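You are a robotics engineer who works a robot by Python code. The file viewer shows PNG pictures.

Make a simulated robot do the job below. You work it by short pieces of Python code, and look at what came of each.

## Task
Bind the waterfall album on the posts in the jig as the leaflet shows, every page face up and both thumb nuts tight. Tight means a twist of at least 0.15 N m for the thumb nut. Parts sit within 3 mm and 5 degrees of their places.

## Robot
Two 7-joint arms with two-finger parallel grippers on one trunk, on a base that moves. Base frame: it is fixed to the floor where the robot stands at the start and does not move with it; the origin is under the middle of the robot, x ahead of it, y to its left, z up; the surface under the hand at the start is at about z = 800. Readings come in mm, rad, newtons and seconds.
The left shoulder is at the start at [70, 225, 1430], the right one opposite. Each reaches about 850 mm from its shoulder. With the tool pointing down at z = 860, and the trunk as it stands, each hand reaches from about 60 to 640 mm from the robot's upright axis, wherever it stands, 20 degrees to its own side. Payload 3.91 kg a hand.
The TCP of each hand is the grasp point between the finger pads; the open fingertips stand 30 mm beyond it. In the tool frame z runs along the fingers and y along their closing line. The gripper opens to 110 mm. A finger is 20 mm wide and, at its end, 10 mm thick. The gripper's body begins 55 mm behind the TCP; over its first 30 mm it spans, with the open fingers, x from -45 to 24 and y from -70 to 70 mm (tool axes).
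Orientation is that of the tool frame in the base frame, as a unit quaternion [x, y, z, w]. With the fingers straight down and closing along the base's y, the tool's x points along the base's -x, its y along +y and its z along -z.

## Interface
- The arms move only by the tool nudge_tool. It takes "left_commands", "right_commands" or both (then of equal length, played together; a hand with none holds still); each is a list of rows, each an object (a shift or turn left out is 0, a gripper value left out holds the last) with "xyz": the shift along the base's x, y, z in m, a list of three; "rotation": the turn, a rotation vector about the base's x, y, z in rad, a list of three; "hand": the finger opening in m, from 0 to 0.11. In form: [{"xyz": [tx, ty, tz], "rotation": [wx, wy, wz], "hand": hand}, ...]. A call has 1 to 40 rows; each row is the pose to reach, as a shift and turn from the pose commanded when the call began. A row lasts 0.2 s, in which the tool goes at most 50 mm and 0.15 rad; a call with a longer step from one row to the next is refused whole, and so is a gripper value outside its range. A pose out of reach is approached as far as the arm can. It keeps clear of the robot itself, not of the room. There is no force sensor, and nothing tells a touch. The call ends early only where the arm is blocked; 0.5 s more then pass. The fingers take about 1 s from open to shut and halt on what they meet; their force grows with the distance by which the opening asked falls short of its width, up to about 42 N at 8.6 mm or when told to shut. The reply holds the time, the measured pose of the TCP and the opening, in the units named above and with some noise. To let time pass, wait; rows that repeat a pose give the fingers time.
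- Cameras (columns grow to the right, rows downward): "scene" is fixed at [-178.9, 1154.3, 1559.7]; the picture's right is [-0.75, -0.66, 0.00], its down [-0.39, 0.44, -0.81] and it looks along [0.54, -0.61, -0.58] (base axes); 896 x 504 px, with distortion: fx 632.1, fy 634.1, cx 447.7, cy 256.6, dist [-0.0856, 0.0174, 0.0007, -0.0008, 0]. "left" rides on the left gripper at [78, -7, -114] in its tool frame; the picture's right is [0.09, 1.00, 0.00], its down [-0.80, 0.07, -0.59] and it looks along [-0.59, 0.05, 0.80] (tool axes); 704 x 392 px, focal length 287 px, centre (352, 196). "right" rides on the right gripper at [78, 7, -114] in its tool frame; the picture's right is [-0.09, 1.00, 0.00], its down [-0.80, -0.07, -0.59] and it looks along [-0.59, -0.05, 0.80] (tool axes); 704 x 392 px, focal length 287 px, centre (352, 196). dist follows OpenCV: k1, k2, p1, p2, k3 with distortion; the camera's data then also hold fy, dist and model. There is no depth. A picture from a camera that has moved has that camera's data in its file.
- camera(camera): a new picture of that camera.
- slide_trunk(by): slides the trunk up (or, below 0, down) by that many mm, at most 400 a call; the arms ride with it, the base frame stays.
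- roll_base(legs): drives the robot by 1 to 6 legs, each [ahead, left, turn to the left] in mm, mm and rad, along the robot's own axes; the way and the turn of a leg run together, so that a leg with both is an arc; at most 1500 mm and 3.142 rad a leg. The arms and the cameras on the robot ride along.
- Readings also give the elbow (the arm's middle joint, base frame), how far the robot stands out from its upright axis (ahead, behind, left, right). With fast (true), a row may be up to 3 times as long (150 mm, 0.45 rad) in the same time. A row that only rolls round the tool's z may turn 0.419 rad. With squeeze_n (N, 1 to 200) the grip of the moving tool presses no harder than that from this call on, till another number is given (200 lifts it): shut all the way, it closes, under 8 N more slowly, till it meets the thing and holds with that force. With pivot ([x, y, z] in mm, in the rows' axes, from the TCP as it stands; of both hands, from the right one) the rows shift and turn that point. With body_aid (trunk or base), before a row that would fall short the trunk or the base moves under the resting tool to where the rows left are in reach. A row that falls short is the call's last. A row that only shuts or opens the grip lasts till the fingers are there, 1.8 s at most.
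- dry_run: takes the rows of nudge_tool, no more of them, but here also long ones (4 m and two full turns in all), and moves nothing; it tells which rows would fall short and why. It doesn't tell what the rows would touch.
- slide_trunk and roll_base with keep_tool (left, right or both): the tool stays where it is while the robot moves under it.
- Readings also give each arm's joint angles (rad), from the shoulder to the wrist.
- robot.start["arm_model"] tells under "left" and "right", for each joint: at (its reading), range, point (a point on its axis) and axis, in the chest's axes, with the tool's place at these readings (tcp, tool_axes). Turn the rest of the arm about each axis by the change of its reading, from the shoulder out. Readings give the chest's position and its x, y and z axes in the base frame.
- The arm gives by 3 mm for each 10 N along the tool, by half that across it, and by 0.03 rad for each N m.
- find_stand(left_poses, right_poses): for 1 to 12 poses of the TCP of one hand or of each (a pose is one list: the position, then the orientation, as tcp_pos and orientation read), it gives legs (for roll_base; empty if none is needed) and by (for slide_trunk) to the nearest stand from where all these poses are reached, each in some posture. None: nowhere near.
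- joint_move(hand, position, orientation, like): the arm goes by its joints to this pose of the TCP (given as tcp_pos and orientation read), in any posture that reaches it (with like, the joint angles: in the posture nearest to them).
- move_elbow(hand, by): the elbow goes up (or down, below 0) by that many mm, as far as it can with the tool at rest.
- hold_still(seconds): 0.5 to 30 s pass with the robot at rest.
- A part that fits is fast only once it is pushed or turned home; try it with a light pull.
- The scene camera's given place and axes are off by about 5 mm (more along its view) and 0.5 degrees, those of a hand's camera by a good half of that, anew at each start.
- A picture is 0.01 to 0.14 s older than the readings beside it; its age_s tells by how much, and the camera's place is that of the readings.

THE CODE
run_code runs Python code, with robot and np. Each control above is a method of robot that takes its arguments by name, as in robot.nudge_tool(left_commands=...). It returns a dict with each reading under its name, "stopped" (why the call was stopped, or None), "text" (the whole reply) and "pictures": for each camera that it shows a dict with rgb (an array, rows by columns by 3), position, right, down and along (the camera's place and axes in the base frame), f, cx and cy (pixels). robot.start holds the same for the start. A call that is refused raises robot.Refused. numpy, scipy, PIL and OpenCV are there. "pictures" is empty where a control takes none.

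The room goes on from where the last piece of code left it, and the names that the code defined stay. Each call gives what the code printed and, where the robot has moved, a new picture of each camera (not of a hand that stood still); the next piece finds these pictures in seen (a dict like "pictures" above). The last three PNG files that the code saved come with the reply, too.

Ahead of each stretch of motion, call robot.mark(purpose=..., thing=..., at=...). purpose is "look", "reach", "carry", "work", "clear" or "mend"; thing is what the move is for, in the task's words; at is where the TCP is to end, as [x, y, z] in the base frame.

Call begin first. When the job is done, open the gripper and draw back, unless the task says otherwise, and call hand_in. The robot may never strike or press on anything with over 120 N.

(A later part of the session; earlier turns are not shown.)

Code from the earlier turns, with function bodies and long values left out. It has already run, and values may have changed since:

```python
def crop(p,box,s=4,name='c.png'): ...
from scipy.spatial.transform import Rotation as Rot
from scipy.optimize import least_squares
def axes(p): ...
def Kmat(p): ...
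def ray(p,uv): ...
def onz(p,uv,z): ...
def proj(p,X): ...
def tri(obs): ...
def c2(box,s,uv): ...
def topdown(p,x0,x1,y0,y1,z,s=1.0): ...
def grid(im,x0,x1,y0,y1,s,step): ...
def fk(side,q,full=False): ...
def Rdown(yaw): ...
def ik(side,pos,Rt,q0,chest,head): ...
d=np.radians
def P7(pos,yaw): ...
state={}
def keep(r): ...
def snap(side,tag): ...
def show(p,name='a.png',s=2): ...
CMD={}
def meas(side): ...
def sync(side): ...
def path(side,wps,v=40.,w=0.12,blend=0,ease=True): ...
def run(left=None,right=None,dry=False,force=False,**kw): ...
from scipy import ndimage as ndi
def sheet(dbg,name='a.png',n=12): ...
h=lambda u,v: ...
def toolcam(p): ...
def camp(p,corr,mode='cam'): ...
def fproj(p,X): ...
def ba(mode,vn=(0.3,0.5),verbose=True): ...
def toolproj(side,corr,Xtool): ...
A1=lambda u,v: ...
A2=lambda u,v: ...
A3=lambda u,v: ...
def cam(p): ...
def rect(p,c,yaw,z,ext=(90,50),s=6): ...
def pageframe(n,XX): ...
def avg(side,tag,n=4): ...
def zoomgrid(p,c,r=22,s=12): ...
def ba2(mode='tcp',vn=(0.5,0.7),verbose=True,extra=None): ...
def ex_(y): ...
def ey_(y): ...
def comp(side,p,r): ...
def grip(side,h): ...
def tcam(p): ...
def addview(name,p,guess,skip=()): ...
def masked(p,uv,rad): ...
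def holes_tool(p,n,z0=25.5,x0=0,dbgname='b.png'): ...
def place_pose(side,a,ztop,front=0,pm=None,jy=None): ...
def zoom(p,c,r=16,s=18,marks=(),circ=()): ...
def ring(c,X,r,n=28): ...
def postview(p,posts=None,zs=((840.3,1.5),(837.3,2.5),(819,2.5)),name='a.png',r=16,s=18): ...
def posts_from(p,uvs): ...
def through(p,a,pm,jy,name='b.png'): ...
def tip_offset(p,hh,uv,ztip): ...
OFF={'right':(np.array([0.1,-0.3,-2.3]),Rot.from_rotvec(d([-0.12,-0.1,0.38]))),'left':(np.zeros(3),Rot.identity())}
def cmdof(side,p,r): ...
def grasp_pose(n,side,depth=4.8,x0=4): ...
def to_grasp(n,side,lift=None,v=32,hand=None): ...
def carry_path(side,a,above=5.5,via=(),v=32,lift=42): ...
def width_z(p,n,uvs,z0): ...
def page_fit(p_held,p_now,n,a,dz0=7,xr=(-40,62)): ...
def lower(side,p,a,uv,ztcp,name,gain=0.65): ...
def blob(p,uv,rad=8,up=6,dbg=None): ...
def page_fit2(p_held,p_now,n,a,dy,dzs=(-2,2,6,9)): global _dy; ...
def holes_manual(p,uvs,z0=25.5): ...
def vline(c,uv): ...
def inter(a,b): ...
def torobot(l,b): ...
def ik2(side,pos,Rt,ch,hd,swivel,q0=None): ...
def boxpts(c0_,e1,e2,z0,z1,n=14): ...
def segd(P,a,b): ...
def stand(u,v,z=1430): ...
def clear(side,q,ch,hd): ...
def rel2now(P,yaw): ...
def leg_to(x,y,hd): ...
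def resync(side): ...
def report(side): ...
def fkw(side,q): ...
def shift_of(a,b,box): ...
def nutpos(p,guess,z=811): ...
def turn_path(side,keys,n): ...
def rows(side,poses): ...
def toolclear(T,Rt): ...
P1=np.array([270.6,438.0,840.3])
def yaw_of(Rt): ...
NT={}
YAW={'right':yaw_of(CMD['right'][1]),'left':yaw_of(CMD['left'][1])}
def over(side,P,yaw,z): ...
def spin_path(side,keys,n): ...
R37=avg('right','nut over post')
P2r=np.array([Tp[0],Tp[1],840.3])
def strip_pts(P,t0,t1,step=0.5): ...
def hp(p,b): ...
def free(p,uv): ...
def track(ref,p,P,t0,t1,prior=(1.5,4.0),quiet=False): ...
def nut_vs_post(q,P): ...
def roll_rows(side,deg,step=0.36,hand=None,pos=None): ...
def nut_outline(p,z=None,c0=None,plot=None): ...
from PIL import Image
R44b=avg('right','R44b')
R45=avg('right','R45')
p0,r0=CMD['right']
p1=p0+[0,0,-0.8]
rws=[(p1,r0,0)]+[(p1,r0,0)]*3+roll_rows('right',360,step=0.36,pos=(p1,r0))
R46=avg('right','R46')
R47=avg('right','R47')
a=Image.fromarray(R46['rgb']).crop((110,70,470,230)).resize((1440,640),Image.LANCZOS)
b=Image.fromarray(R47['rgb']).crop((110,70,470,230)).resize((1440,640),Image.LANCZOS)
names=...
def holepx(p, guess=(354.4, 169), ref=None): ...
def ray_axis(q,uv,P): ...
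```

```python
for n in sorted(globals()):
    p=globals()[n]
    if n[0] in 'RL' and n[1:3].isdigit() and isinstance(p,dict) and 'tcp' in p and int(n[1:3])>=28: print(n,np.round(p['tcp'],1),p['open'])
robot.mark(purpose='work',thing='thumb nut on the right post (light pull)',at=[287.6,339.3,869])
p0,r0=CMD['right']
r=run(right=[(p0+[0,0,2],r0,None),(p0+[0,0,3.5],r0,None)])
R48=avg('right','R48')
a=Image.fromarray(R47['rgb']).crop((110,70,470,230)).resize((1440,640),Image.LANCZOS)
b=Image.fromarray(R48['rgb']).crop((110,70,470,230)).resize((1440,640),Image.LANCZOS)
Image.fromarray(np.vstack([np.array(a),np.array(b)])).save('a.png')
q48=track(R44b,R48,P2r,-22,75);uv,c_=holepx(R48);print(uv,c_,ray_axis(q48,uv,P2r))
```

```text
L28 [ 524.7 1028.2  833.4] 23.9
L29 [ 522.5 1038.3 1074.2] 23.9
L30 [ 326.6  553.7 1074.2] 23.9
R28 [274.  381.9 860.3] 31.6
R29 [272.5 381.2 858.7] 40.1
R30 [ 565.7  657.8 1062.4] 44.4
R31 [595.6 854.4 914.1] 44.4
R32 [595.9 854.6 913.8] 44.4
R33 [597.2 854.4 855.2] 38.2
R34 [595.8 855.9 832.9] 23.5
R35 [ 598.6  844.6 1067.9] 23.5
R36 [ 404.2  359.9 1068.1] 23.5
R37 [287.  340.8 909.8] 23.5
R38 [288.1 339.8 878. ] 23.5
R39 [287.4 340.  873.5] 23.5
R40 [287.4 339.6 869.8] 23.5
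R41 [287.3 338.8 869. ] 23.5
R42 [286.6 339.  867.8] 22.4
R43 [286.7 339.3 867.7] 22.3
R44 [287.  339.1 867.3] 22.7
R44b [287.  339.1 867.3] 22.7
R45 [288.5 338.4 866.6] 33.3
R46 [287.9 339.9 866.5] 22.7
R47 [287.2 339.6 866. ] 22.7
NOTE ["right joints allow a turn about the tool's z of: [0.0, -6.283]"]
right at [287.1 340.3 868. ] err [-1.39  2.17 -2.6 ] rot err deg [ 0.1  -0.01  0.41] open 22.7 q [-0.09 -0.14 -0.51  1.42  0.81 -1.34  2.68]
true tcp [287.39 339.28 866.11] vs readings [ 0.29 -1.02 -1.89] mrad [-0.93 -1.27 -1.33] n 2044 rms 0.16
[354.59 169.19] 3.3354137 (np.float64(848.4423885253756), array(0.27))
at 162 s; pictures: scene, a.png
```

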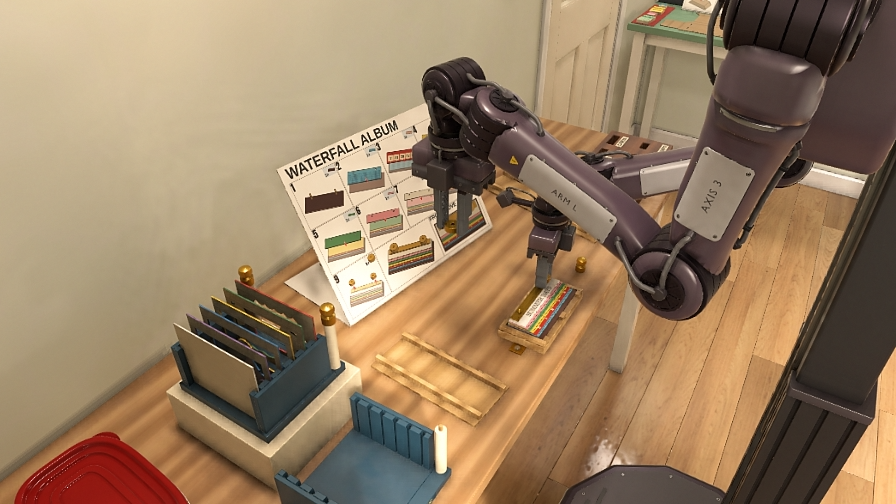

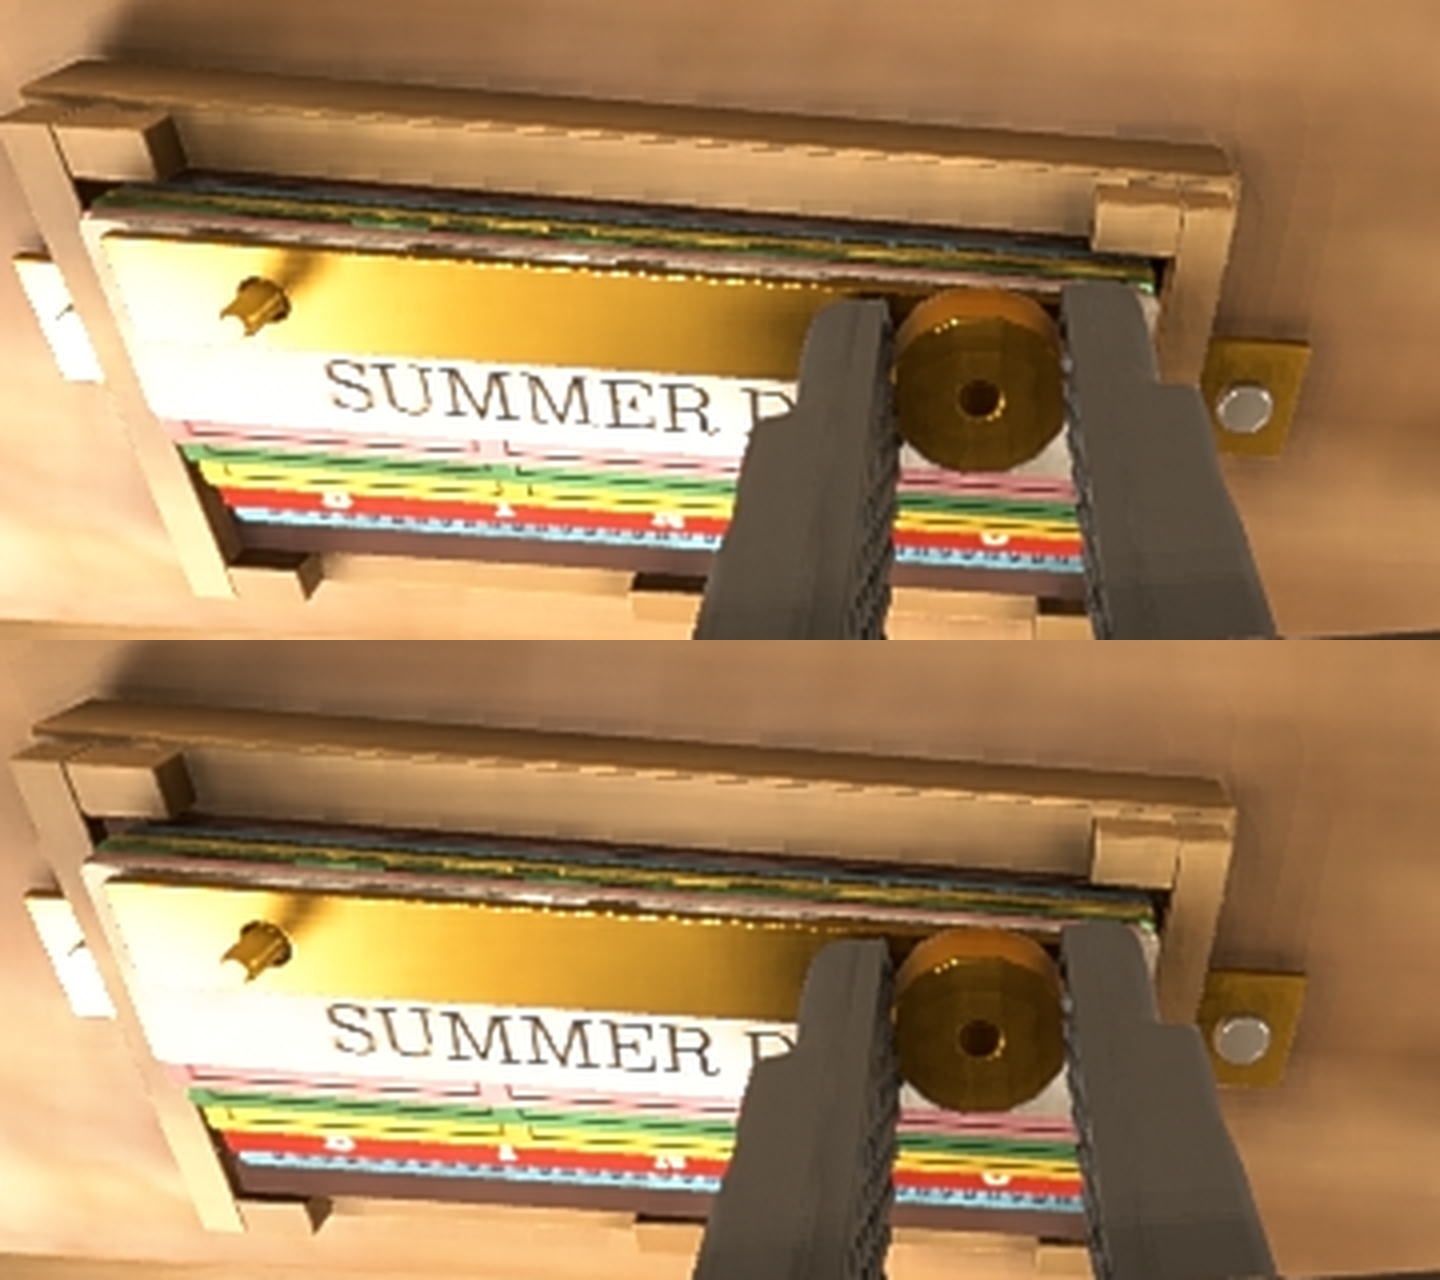

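```python
robot.mark(purpose='work',thing='thumb nut on the right post',at=[287.6,339.3,865.2])
p0,r0=CMD['right'];p1=p0+[0,0,-4.0]
rws=[(p0+[0,0,-2.5],r0,None),(p1,r0,None),(p1,r0,34)]+roll_rows('right',-360,step=0.38,hand=34,pos=(p1,r0))
r=run(right=rws);YAW['right']+=360
R49=avg('right','R49')
def stroke(side,deg,sq=16):
    p0,r0=CMD[side]
    run(**{side:[(p0,r0,0)]+roll_rows(side,deg,step=0.36)},squeeze_n=sq);YAW[side]-=deg
    print('yaw',YAW[side],'opening',state[side+'_opening'])
stroke('right',337.5)
R50=avg('right','R50')
def pair(A,B,box=(110,70,470,230),s=4):
    Image.fromarray(np.vstack([np.array(Image.fromarray(x['rgb']).crop(box).resize(((box[2]-box[0])*s,(box[3]-box[1])*s),Image.LANCZOS)) for x in (A,B)])).save('a.png')
pair(R49,R50)
for p in (R49,R50):
    q=track(R44b,p,P2r,-22,75);uv,c_=holepx(p);print(uv,c_,ray_axis(q,uv,P2r))
```

```text
NOTE ["right joints allow a turn about the tool's z of: [6.283, -2.793]"]
right at [288.4 338.8 866.2] err [-0.09  0.67 -0.4 ] rot err deg [ 0.01 -0.14  0.64] open 33.7 q [ 0.69  0.35 -1.39  1.34 -1.13 -0.74 -1.01]
NOTE ["right joints allow a turn about the tool's z of: [0.349, -6.283]"]
right at [288.2 338.7 864.9] err [-0.29  0.57 -1.7 ] rot err deg [0.06 0.24 0.38] open 22.6 q [-0.09 -0.09 -0.52  1.44  0.63 -1.36  2.48]
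yaw -138.5 opening 22.6
true tcp [287.39 338.73 866.18] vs readings [-1.01 -0.07 -0.02] mrad [-0.18 -0.32 -0.48] n 1289 rms 0.29
[353.7  168.14] 4.4741974 (np.float64(847.6203106246572), array(0.36))
true tcp [285.6  338.64 865.64] vs readings [-2.6  -0.06  0.74] mrad [0.74 0.78 5.55] n 2252 rms 0.25
[354.45 169.11] 22.128696 (np.float64(851.1181260184918), array(-0.56))
at 172 s; pictures: scene, right, a.png
```

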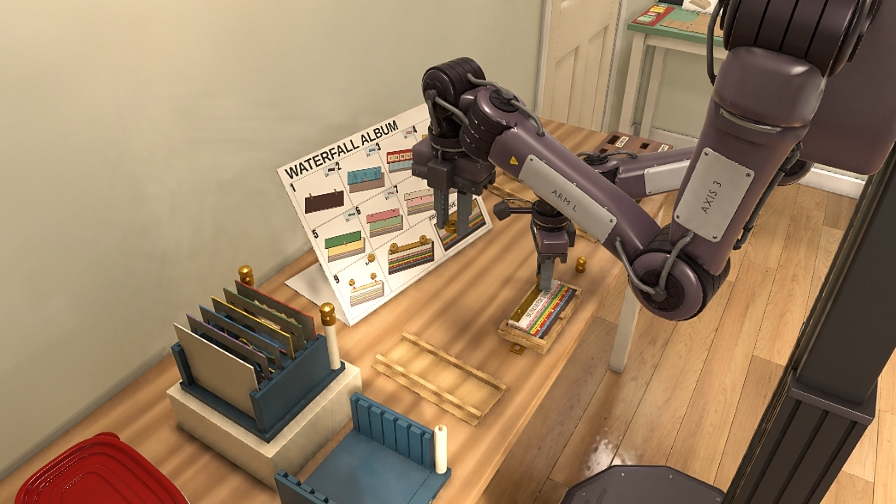

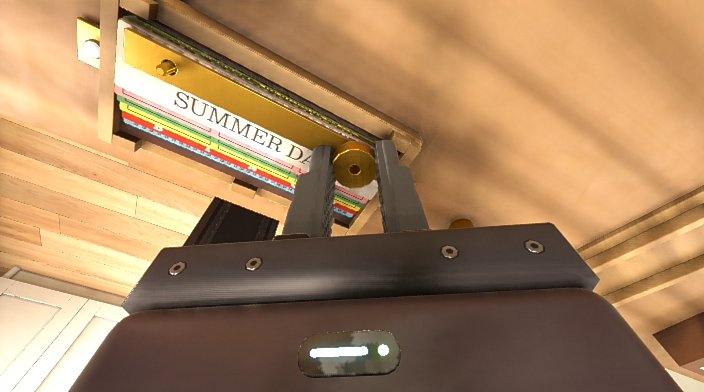

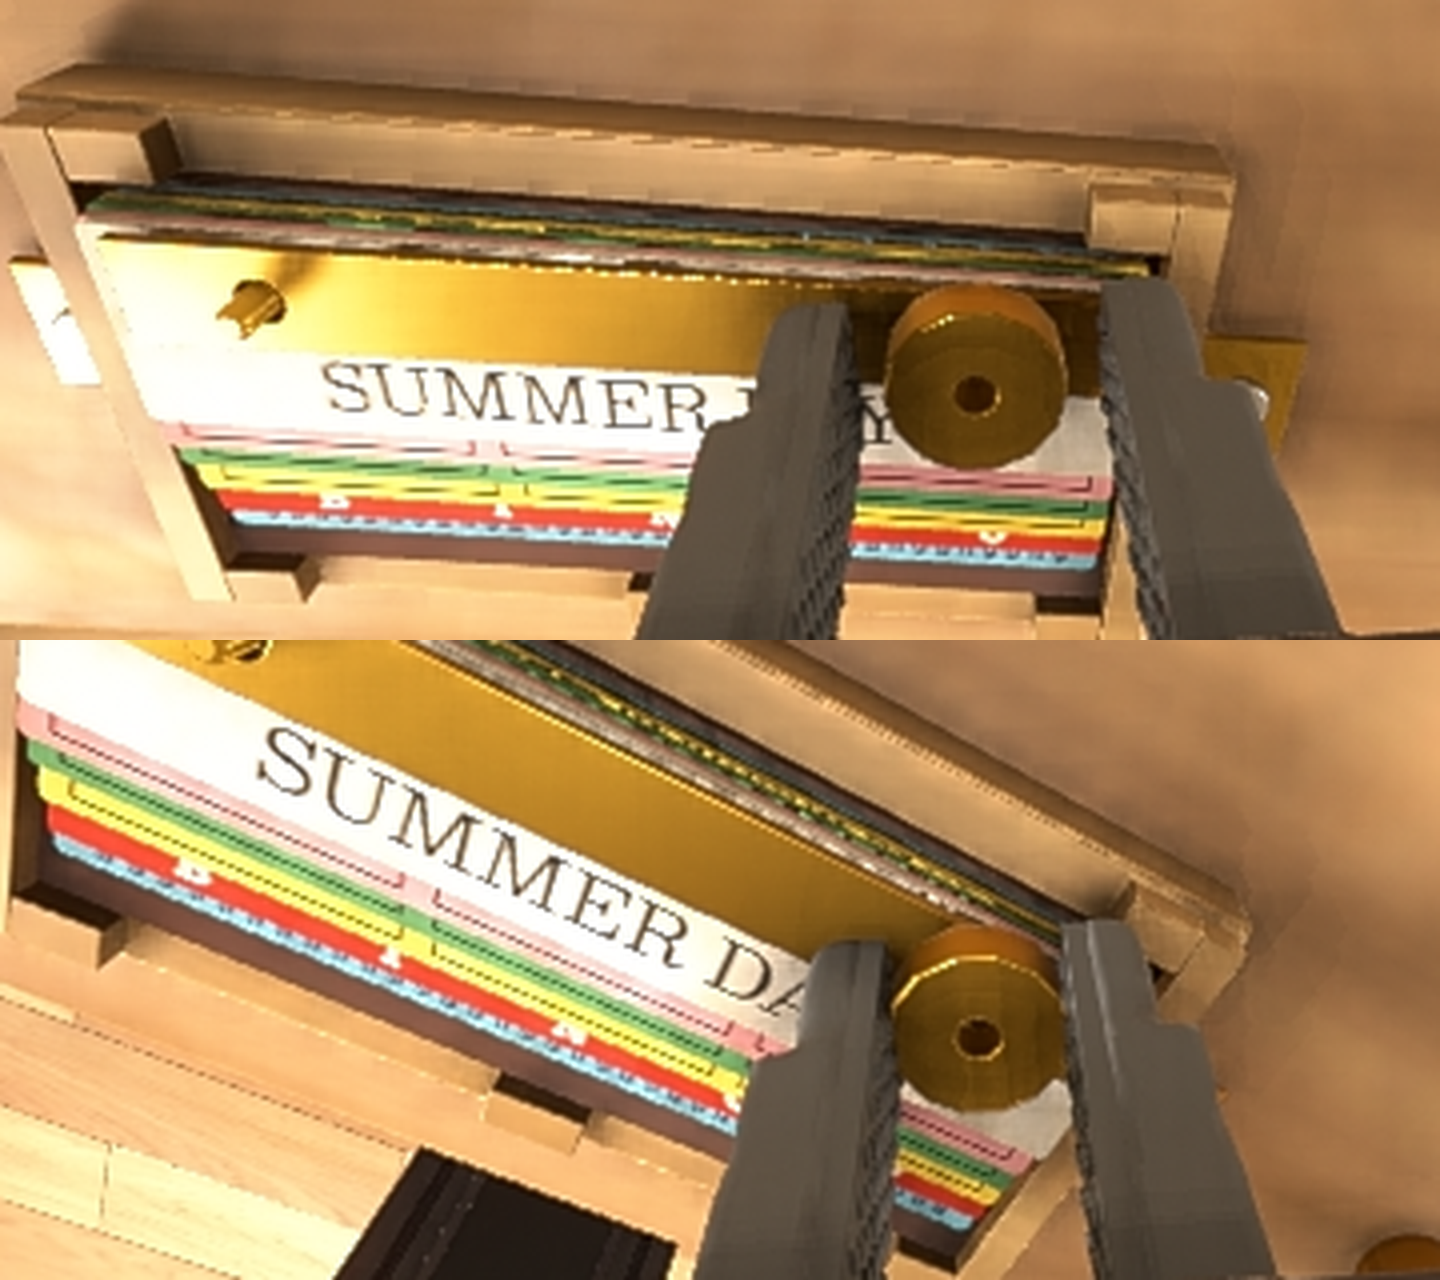

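```python
R50b=avg('right','R50b',n=8)
run(right=roll_rows('right',13,step=0.36));YAW['right']-=13
R51=avg('right','R51',n=8)
def side_by(ps,box=(326,138,384,196),s=12):
    Image.fromarray(np.hstack([np.array(Image.fromarray(x['rgb']).crop(box).resize(((box[2]-box[0])*s,(box[3]-box[1])*s),Image.BICUBIC)) for x in ps])).save('a.png')
side_by([R50b,R51])
```

```text
NOTE ["right joints allow a turn about the tool's z of: [0.0, -6.283]"]
right at [288.2 338.7 864.9] err [-0.29  0.57 -1.7 ] rot err deg [0.23 0.03 0.4 ] open 22.6 q [-0.09 -0.13 -0.51  1.42  0.74 -1.34  2.57]
at 173 s; pictures: scene, right, a.png
```

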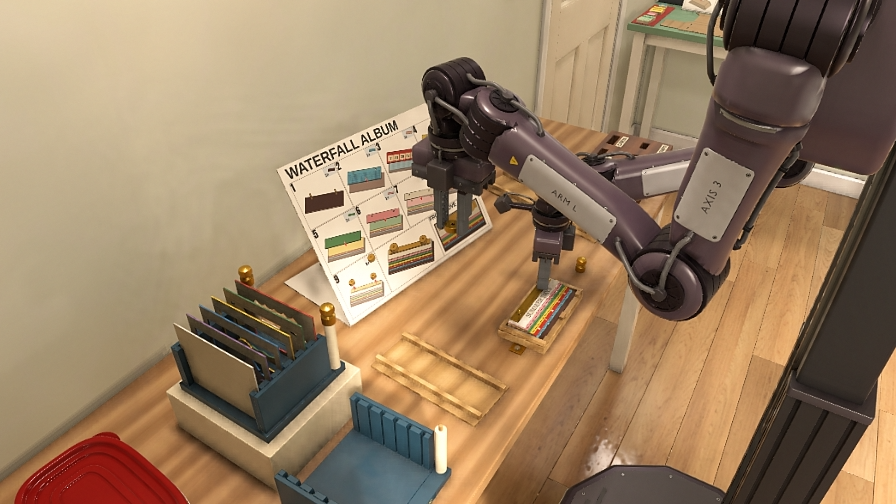

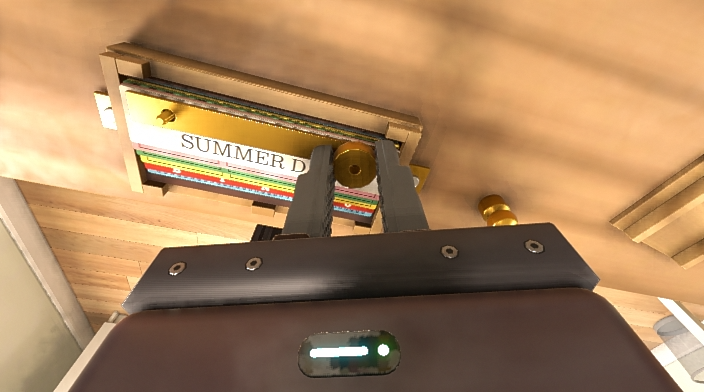

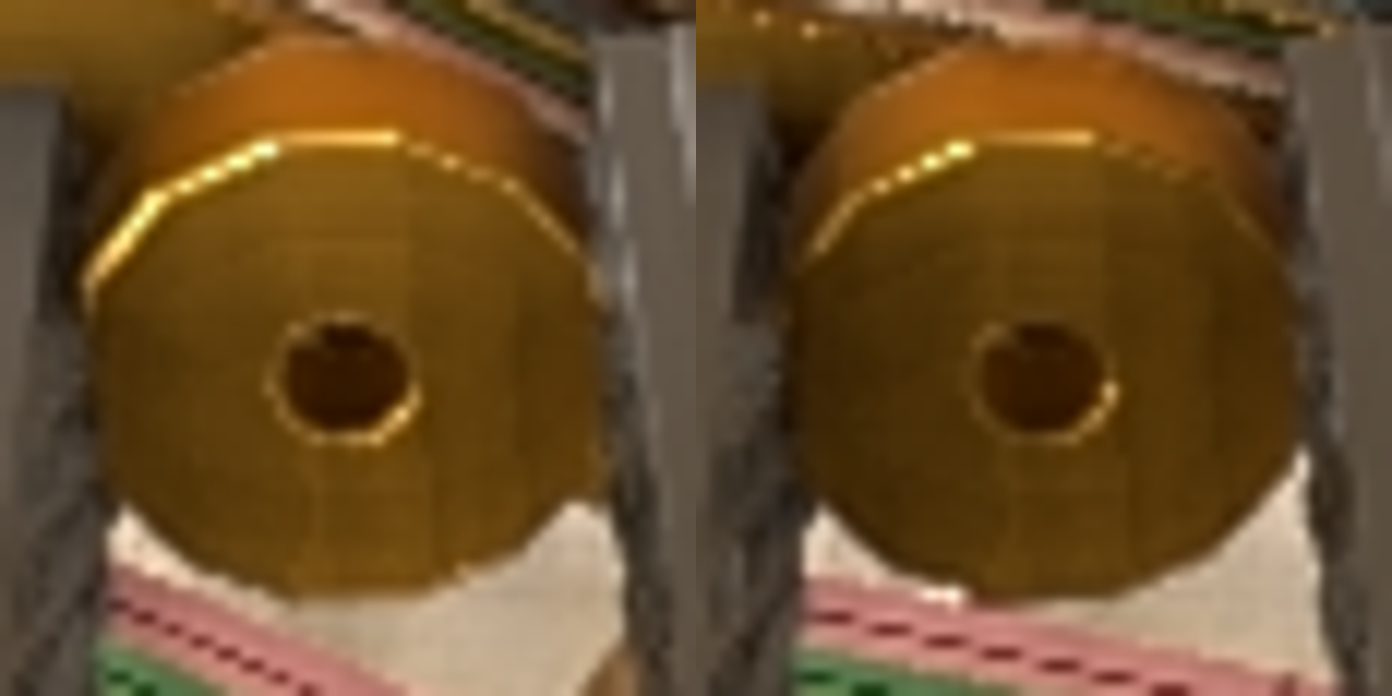

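```python
def rewind(side,deg,dz=0,h=34):
    p0,r0=CMD[side];p1=p0+[0,0,dz]
    run(**{side:[(p1,r0,h)]+roll_rows(side,-deg,step=0.38,hand=h,pos=(p1,r0))});YAW[side]+=deg
robot.mark(purpose='work',thing='thumb nut on the right post',at=[287.6,339.3,864.5])
rewind('right',360,dz=-0.7)
R52=avg('right','R52')
stroke('right',360)
R53=avg('right','R53',n=8)
side_by([R51,R53])
for p in (R51,R52,R53):
    q=track(R51,p,P2r,-22,75);uv,c_=holepx(p);print(uv,c_,ray_axis(q,uv,P2r))
```

```text
NOTE ["right joints allow a turn about the tool's z of: [6.283, -2.618]"]
right at [288.7 339.  865.2] err [ 0.21  0.87 -0.7 ] rot err deg [ 0.17 -0.22  0.51] open 33.6 q [ 0.72  0.35 -1.44  1.34 -1.11 -0.71 -1.15]
NOTE ["right joints allow a turn about the tool's z of: [0.0, -6.283]"]
right at [287.9 340.  863.7] err [-0.59  1.87 -2.2 ] rot err deg [ 0.37 -0.05  0.18] open 22.8 q [-0.09 -0.12 -0.51  1.42  0.7  -1.34  2.62]
yaw -151.5 opening 22.8
true tcp [288.2 338.7 864.9] vs readings [0. 0. 0.] mrad [0. 0. 0.] n 3444 rms 0.0
[354.52 169.13] 7.8802023 (np.float64(846.3852440478664), array(1.))
true tcp [289.99 339.34 864.82] vs readings [ 1.29  0.34 -0.38] mrad [-0.57 -0.47 -3.98] n 2506 rms 0.25
[354.32 170.05] 7.132016 (np.float64(843.9545033593236), array(1.11))
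true tcp [288.73 339.29 863.85] vs readings [ 0.83 -0.71  0.15] mrad [-0.55  0.94 -6.19] n 3206 rms 0.22
[354.6  169.39] 10.3345175 (np.float64(844.3236238559294), array(0.68))
at 183 s; pictures: scene, a.png
```

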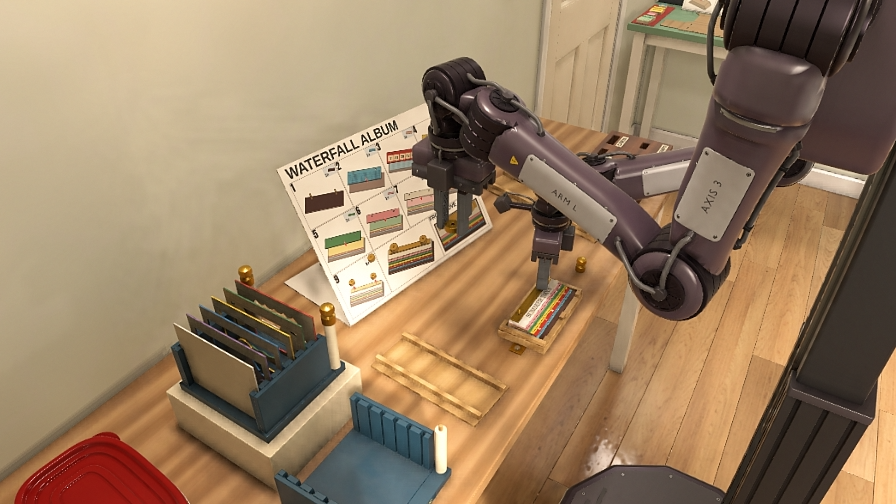

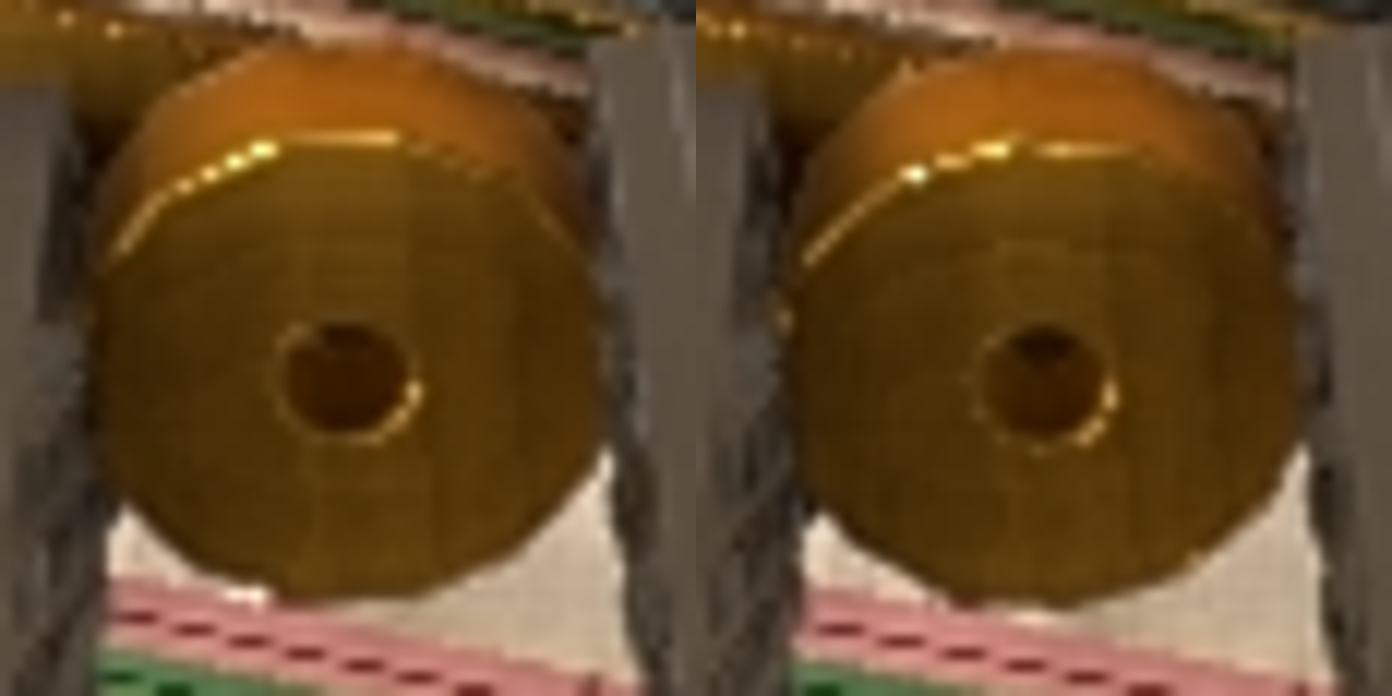

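```python
run(right=roll_rows('right',9.5,step=0.36));YAW['right']-=9.5
R54=avg('right','R54',n=8)
side_by([R52,R53,R54],s=10)
q=track(R51,R54,P2r,-22,75)
```

```text
NOTE ["right joints allow a turn about the tool's z of: [0.0, -6.283]"]
right at [287.8 339.9 863.6] err [-0.69  1.77 -2.3 ] rot err deg [0.19 0.12 0.53] open 23.3 q [-0.09 -0.13 -0.51  1.41  0.74 -1.34  2.74]
true tcp [288.57 339.18 863.66] vs readings [ 0.77 -0.72  0.06] mrad [-0.07  0.43 -0.93] n 2052 rms 0.21
at 184 s; pictures: scene, right, a.png
```

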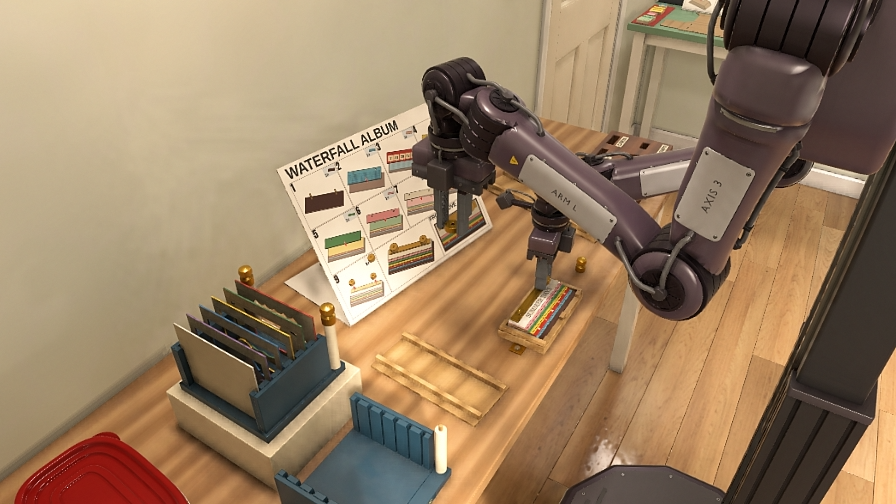

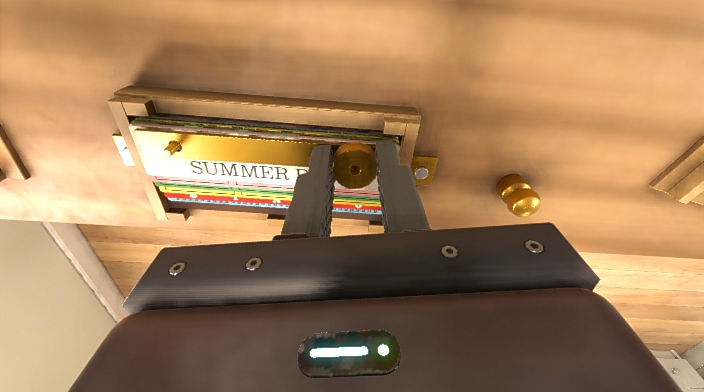

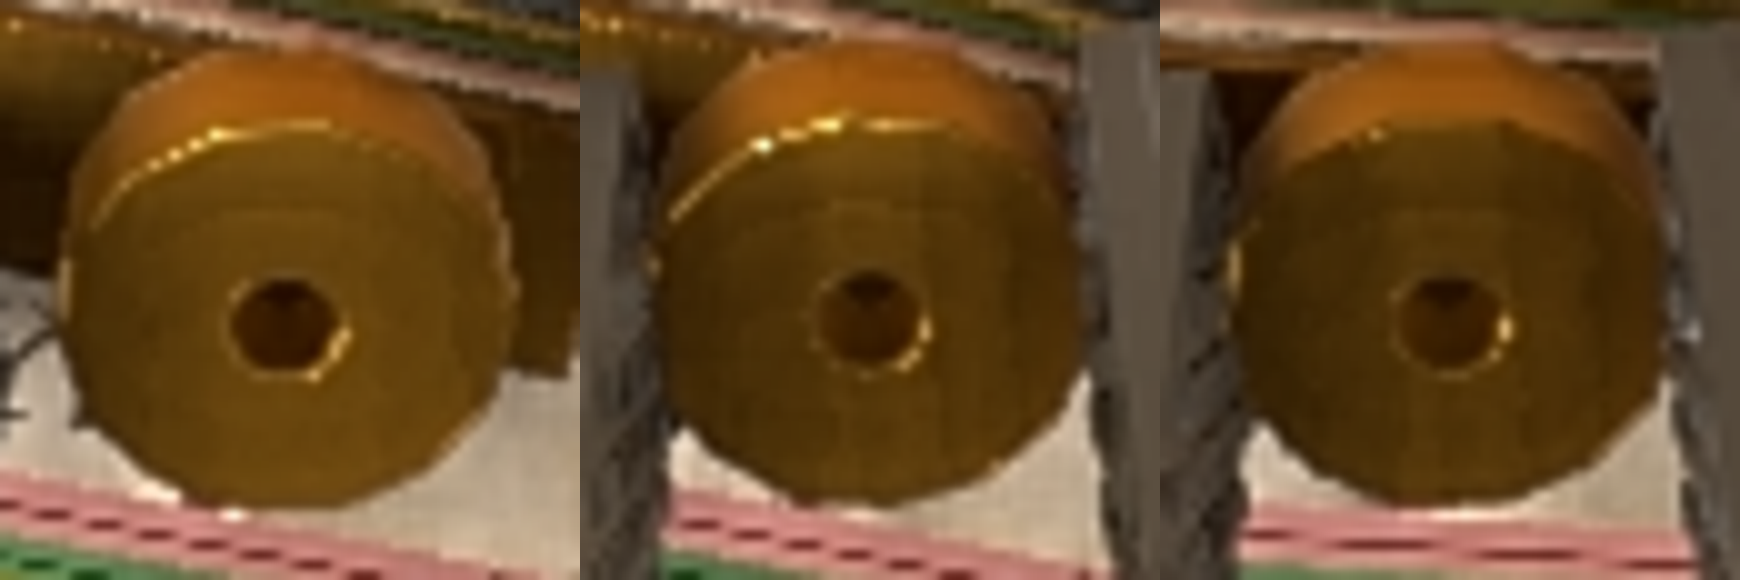

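```python
import cv2
def depth_pts(p,uv):
    c=cam(p);X=[]
    for u in uv:
        x=onz(c,u,800.)
        X.append(x)
    return np.array(X)
def relpose(A,B,masks,verbose=True):
    """pose change of the hand from picture A to B from still things; masks: list of (polygon px in A, z)"""
    gA=cv2.cvtColor(A['rgb'],cv2.COLOR_RGB2GRAY);gB=cv2.cvtColor(B['rgb'],cv2.COLOR_RGB2GRAY)
    c=cam(A);X=[];U0=[]
    for poly,z in masks:
        m=np.zeros(gA.shape,'u1');cv2.fillPoly(m,[np.array(poly,'i4')],255)
        yy,xx=np.nonzero(m);uv=np.c_[xx,yy].astype(float)[::2]
        dirs=np.array(c['along'])+((uv[:,:1]-c['cx'])/c['f'])*np.array(c['right'])+((uv[:,1:]-c['cy'])/c['f'])*np.array(c['down'])
        t=(z-c['position'][2])/dirs[:,2];ok=t>0
        X.append((np.array(c['position'])+dirs*t[:,None])[ok]);U0.append(uv[ok])
    X=np.vstack(X);uv0=fproj(c,X)
    def posed(x):
        q=dict(A);q['tcp']=A['tcp']+x[:3];q['quat']=(Rot.from_rotvec(x[3:]/1000)*Rot.from_quat(A['quat'])).as_quat();return q
    x=np.zeros(6)
    for b in (3,1.5,0.9):
        g0=ndi.map_coordinates(hp(A,b),uv0.T[::-1],order=1);g1=hp(B,b)
        def f(x):
            uv=fproj(cam(posed(x)),X);return np.r_[(ndi.map_coordinates(g1,uv.T[::-1],order=1,mode='nearest')-g0)/2,x[:3]/5,x[3:]/20]
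        s=least_squares(f,x,jac='3-point',loss='soft_l1');x=s.x
    if verbose: print('shift',x[:3].round(2),'mrad',x[3:].round(2),'rms',np.sqrt(np.mean(s.fun[:-6]**2)).round(2),len(X))
    return x
M161=[([(5,228),(150,228),(118,300),(100,300),(60,228)],0.),([(570,262),(700,268),(700,345),(640,345)],0.),
      ([(108,84),(160,86),(160,100),(112,100)],818.),([(200,90),(420,103),(420,113),(200,104)],818.),
      ([(645,185),(700,130),(700,205)],808.),([(0,118),(32,175),(0,182)],808.),([(490,168),(542,168),(542,218),(490,218)],812.),
      ([(5,205),(140,210),(140,226),(5,224)],800.),([(560,238),(700,245),(700,262),(570,256)],800.)]
print(cam(R54).keys())
for nm in ('R44b','R45','R46','R47','R49'):
    print(nm,end=' ');relpose(R54,globals()[nm],M161)
robot.mark(purpose='work',thing='thumb nut on the right post',at=[287.6,339.3,864.5])
run(right=grip('right',34))
R55=avg('right','R55',n=8)
x=relpose(R54,R55,M161);print('twist held about',abs(x[5])/30,'N m')
pair(R54,R55)
```

```text
dict_keys(['position', 'right', 'down', 'along', 'f', 'cx', 'cy', 'age_s', 'rgb', 'tag', 'side', 'tcp', 'quat', 'open', 'q'])
R44b shift [-0.07 -0.64  2.74] mrad [-0.81 -2.58  4.26] rms 0.16 13200
R45 shift [-0.05 -0.84  2.2 ] mrad [ 0.32 -2.98 -3.72] rms 0.11 13200
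R46 shift [-0.22 -0.21  2.12] mrad [ 1.42  0.82 -1.18] rms 0.11 13200
R47 shift [-0.16 -0.12  1.22] mrad [ 0.27 -1.05 -1.23] rms 0.07 13200
R49 shift [-0.19 -0.64  1.62] mrad [-2.63 -5.37 -4.05] rms 0.09 13200
NOTE ["right joints allow a turn about the tool's z of: [0.0, -6.283]"]
right at [288.3 340.  863.9] err [-0.19  1.87 -2.  ] rot err deg [0.06 0.22 0.53] open 34.0 q [-0.09 -0.13 -0.51  1.41  0.74 -1.34  2.74]
shift [ 0.18 -0.05 -0.48] mrad [-1.11  0.7  -1.59] rms 0.08 13200
twist held about 0.053014136659089904 N m
at 185 s; pictures: scene, right, a.png
```

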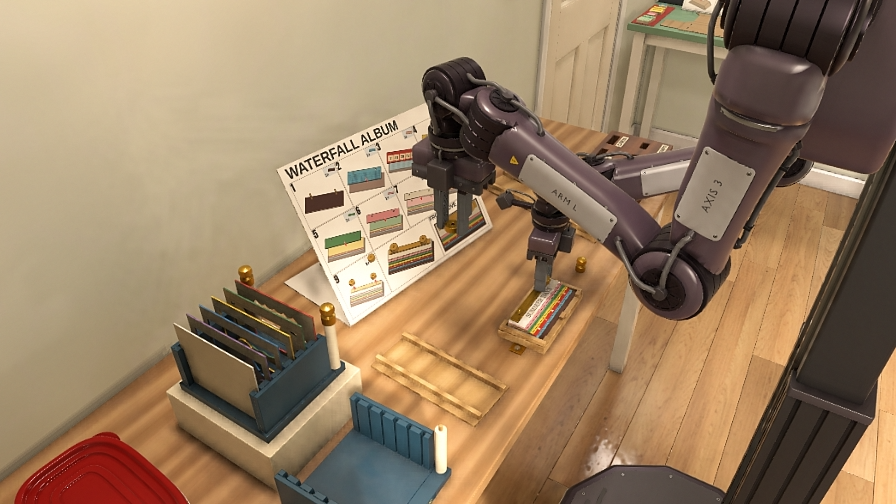

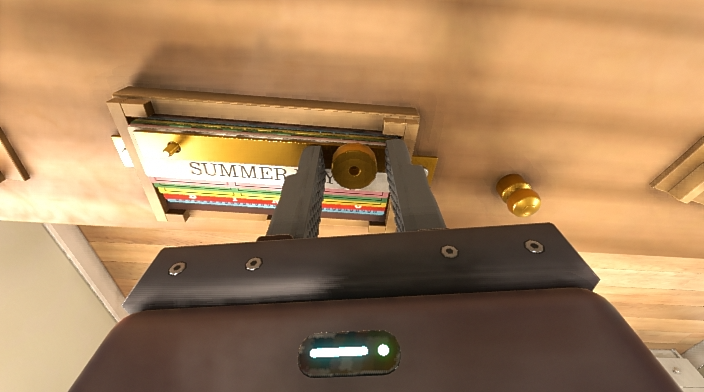

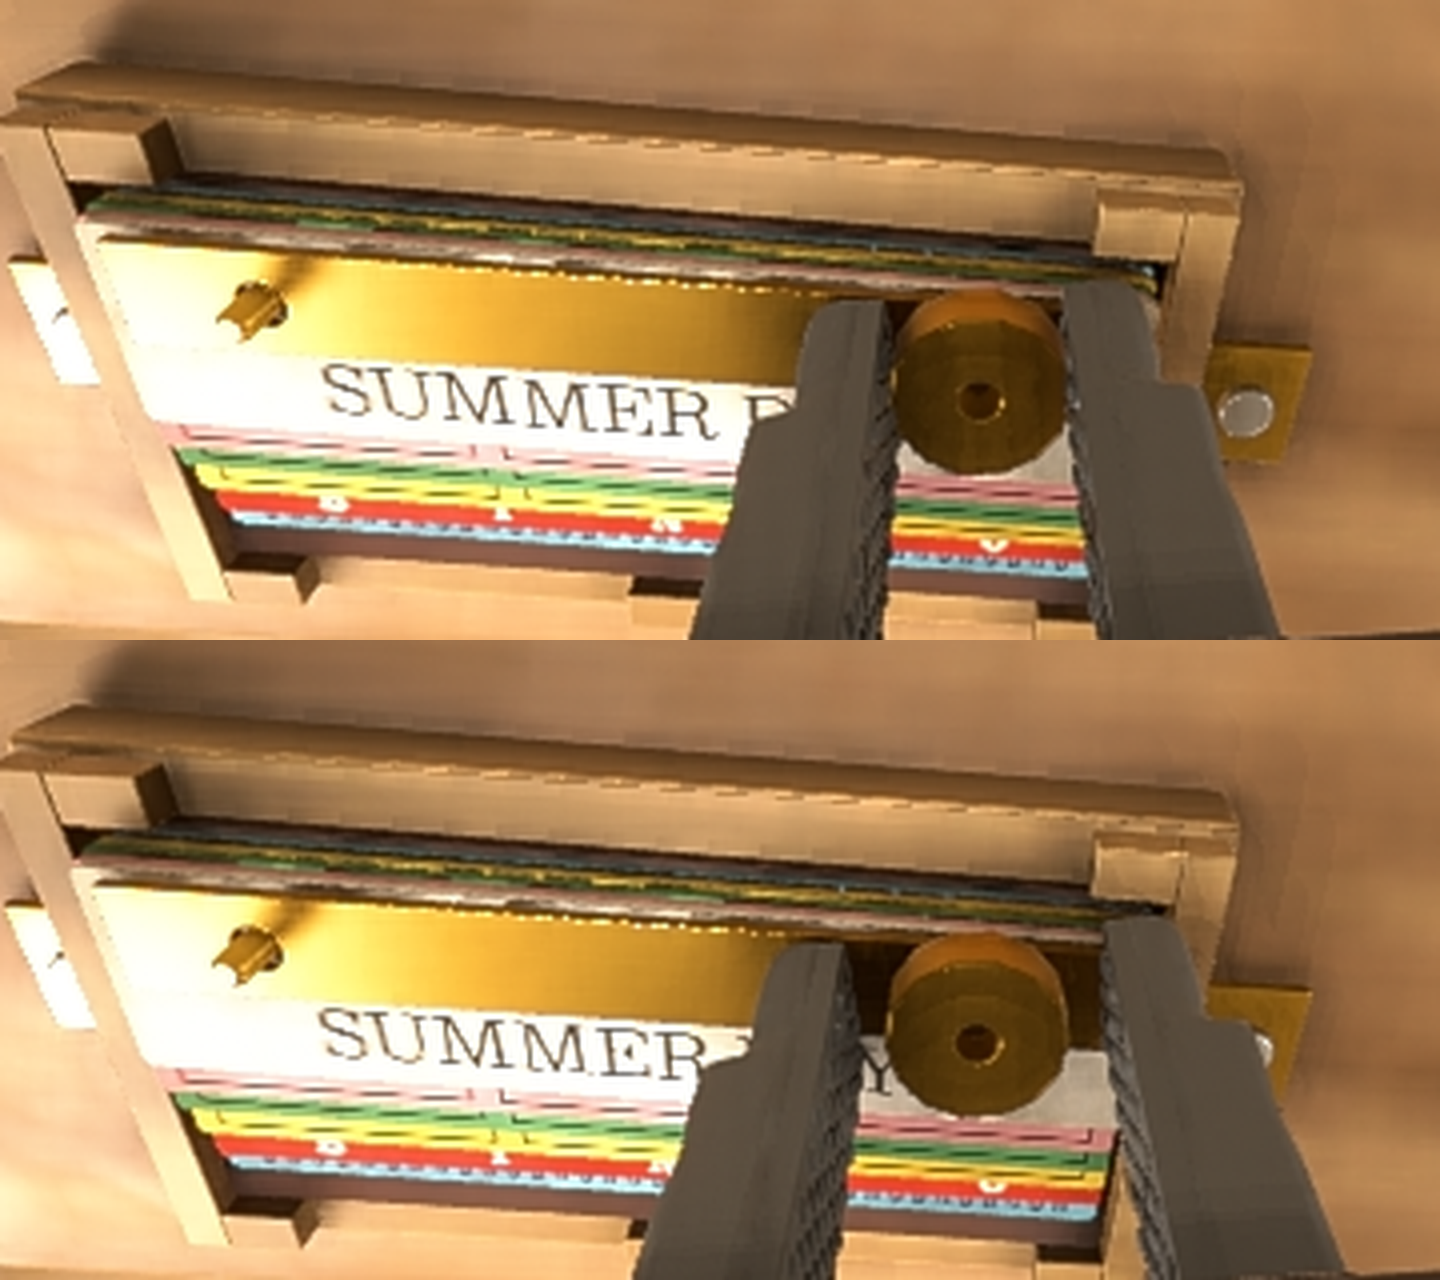

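```python
robot.mark(purpose='work',thing='thumb nut on the right post',at=[287.6,339.3,864.5])
p0,r0=CMD['right']
run(right=roll_rows('right',-102,step=0.38,hand=34));YAW['right']+=102
stroke('right',102,sq=28)
R56=avg('right','R56',n=8)
side_by([R54,R56],s=12)
relpose(R55,R56,M161)
q=track(R55,R56,P2r,-22,75)
```

```text
NOTE ["right joints allow a turn about the tool's z of: [1.571, -6.283]"]
right at [287.8 338.8 865.4] err [-0.69  0.67 -0.5 ] rot err deg [0.01 0.3  0.73] open 34.0 q [-0.07  0.04 -0.52  1.48  0.   -1.41  1.71]
NOTE ["right joints allow a turn about the tool's z of: [0.0, -6.283]"]
right at [287.5 339.2 864. ] err [-0.99  1.07 -1.9 ] rot err deg [ 0.34 -0.08  0.41] open 24.1 q [-0.09 -0.13 -0.5   1.42  0.74 -1.33  2.74]
yaw -161.0 opening 24.1
shift [0.07 0.4  0.8 ] mrad [ 4.2  -2.93 -1.01] rms 0.08 13200
true tcp [287.87 340.43 864.22] vs readings [0.37 1.23 0.22] mrad [ 0.28  0.07 -0.56] n 1107 rms 0.26
at 189 s; pictures: scene, right, a.png
```

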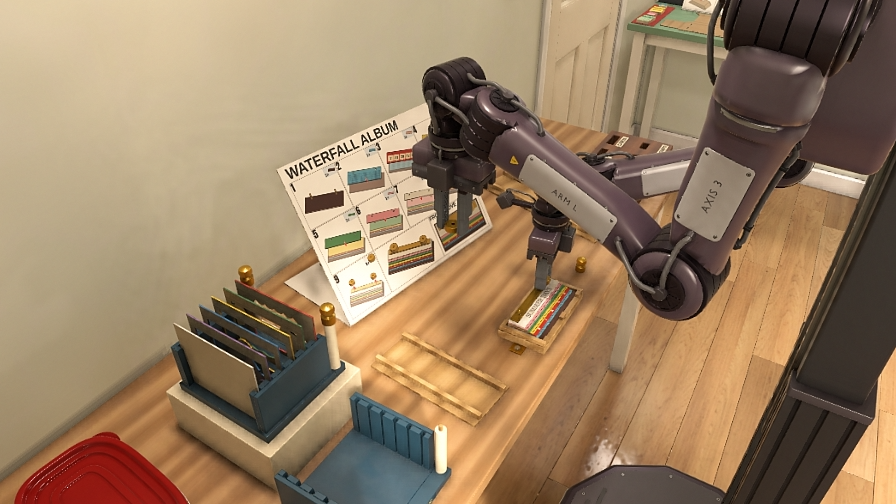

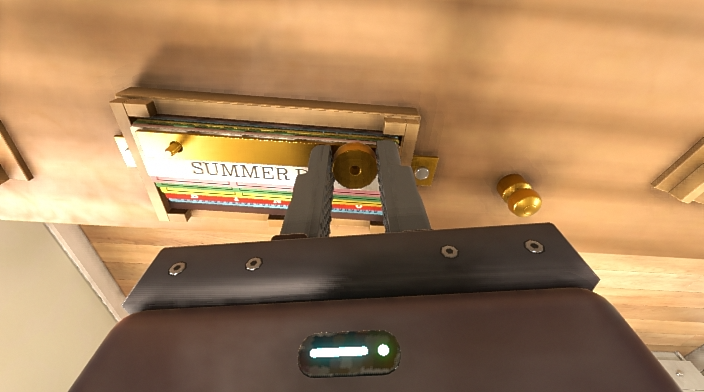

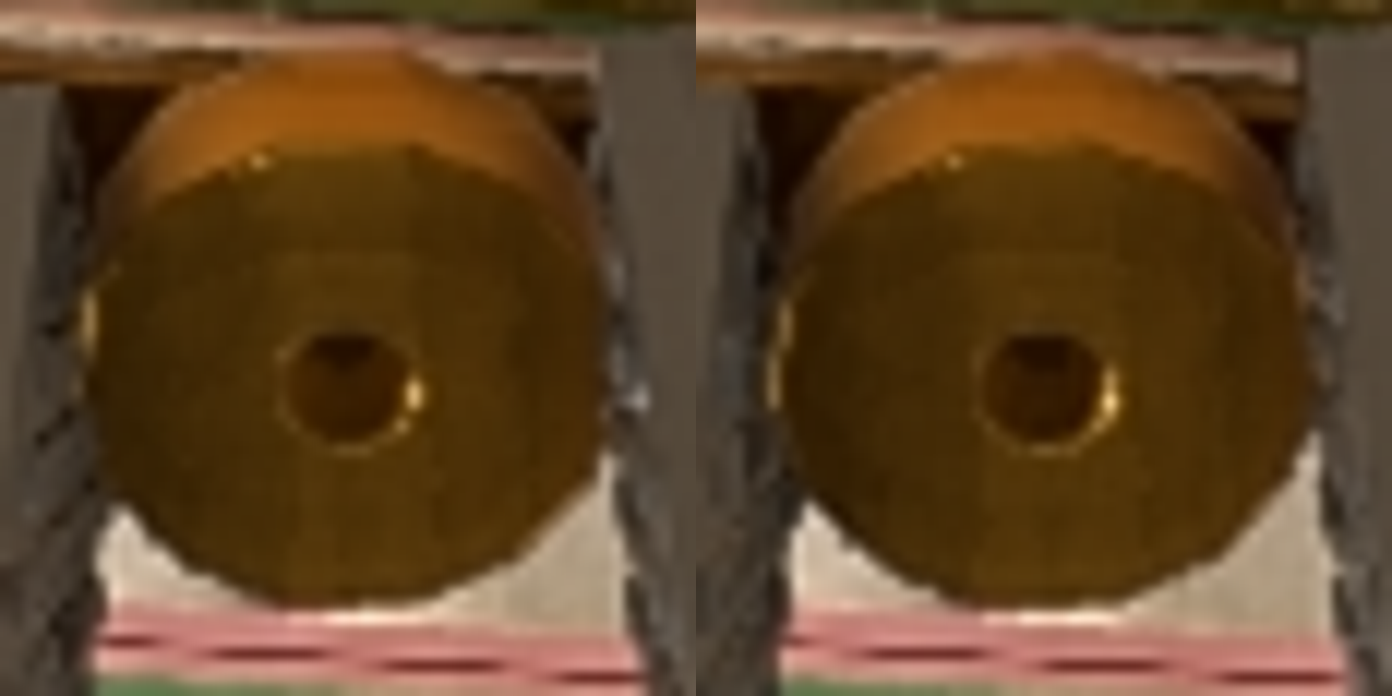

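```python
print(state['left_joint angles'],state['left_elbow'],state['left_tcp_pos'],P1,P2r)
for y0 in (150,165,180,200,230,260):
    pl=spin_path('left',[(0,CMD['left'][0],YAW['left'],1074.2),(1,P1,y0,910),(1.2,P1,y0,868)],30)
    try:
        t=robot.dry_run(left_commands=rows('left',pl))['text'];print(y0,t[:400])
    except Exception as e: print(y0,e)
```

```text
[0.073, -0.044, -0.147, 1.911, -0.077, -1.988, 1.796] [-11.5, 553.1, 1139.7] [327.0, 555.1, 1074.9] [270.6 438.  840.3] [287.62 339.53 840.3 ]
150 every row is in reach
165 every row is in reach
180 every row is in reach
200 left hand would fall short: row 24, 25, 26, 27, 28, 29, 30 (row 24: the arm would meet the other arm; short by 7.0 mm and 0.052 rad; another posture of the arm reaches the last pose; with body_aid the robot looks for a place from which the rows are in reach)
230 left hand would fall short: row 21, 22, 23, 24, 25, 26, 27, 28, 29, 30 (row 21: the arm would meet the other arm; short by 4.0 mm and 0.052 rad; another posture of the arm reaches the last pose; with body_aid the robot looks for a place from which the rows are in reach)
260 left hand would fall short: row 19, 20, 21, 22, 23, 24, 25, 26, 27, 28, 29, 30 (row 19: joint 5, 7 at its end (1 is at the shoulder); short by 4.0 mm and 0.052 rad; another posture of the arm reaches the last pose; with body_aid the robot looks for a place from which the rows are in reach)
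at 189 s; pictures: scene
```

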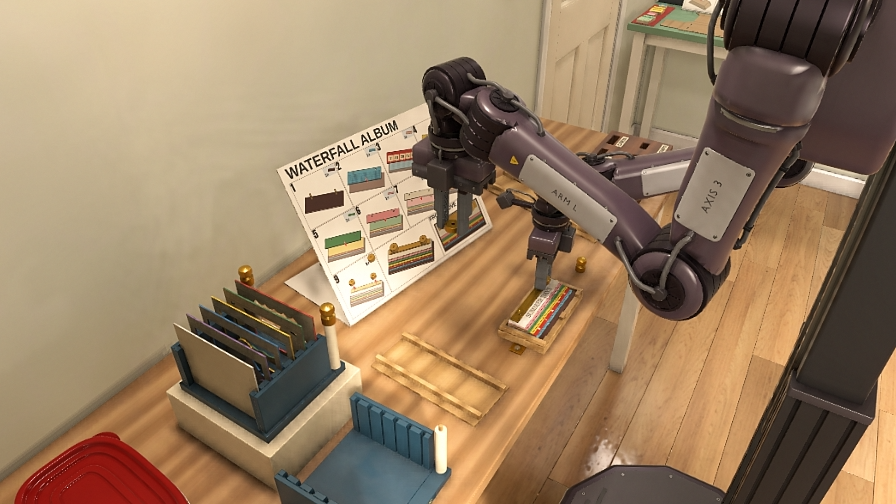

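```python
p0,r0=CMD['right']
rr=[(p0,r0,36)]+path('right',[(p0+[0,0,70],None,36),(np.array([300,70,1000.]),Rot.from_rotvec([0,0,d(40)])*r0,36)],v=42,w=0.12,blend=0.9)
nL=13
ts=np.cumsum(np.r_[0.4,0.8,np.ones(nL-4),0.7,0.3]);ts/=ts[-1]
L0=CMD['left'][0]+Rdown(d(YAW['left'])).apply(NT['left']*[1,1,0])+OFF['left'][0]
ll=[]
for t in ts:
    s=1-(1-t)**1.25
    pp=L0+(np.array([P1[0],P1[1],910])-L0)*np.array([s,s,t])
    ll.append((*over('left',pp,YAW['left']+(200-YAW['left'])*t,pp[2]),None))
wait=5
ll=[(CMD['left'][0],CMD['left'][1],None)]*wait+ll
print(len(rr),len(ll))
for i in range(len(ll)):
    a=ll[i][0];b=rr[min(i,len(rr)-1)][0];print(i,a.round(),b.round(),round(np.linalg.norm((a-b)[:2])), round((ll[i][1]*ll[max(i-1,0)][1].inv()).magnitude(),3))
run(left=ll,right=rr,dry=True)
```

```text
11 18
0 [ 327.  554. 1075.] [288. 338. 866.] 219 0.0
1 [ 327.  554. 1075.] [288. 338. 888.] 219 0.0
2 [ 327.  554. 1075.] [289. 331. 923.] 226 0.0
3 [ 327.  554. 1075.] [290. 306. 943.] 250 0.0
4 [ 327.  554. 1075.] [291. 268. 953.] 288 0.0
5 [ 324.  549. 1069.] [293. 229. 962.] 321 0.065
6 [ 319.  539. 1058.] [295. 190. 971.] 349 0.125
7 [ 313.  527. 1043.] [296. 152. 980.] 375 0.156
8 [ 307.  514. 1028.] [298. 113. 990.] 402 0.156
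9 [ 301.  503. 1014.] [299.  84. 997.] 419 0.156
10 [295. 491. 999.] [ 300.   70. 1000.] 421 0.156
11 [290. 481. 984.] [ 300.   70. 1000.] 411 0.156
12 [285. 470. 970.] [ 300.   70. 1000.] 401 0.156
13 [280. 460. 955.] [ 300.   70. 1000.] 391 0.156
14 [276. 452. 940.] [ 300.   70. 1000.] 382 0.156
15 [272. 444. 926.] [ 300.   70. 1000.] 375 0.156
16 [270. 439. 915.] [ 300.   70. 1000.] 370 0.109
17 [270. 438. 911.] [ 300.   70. 1000.] 369 0.047
every row is in reach
at 189 s; pictures: scene
```

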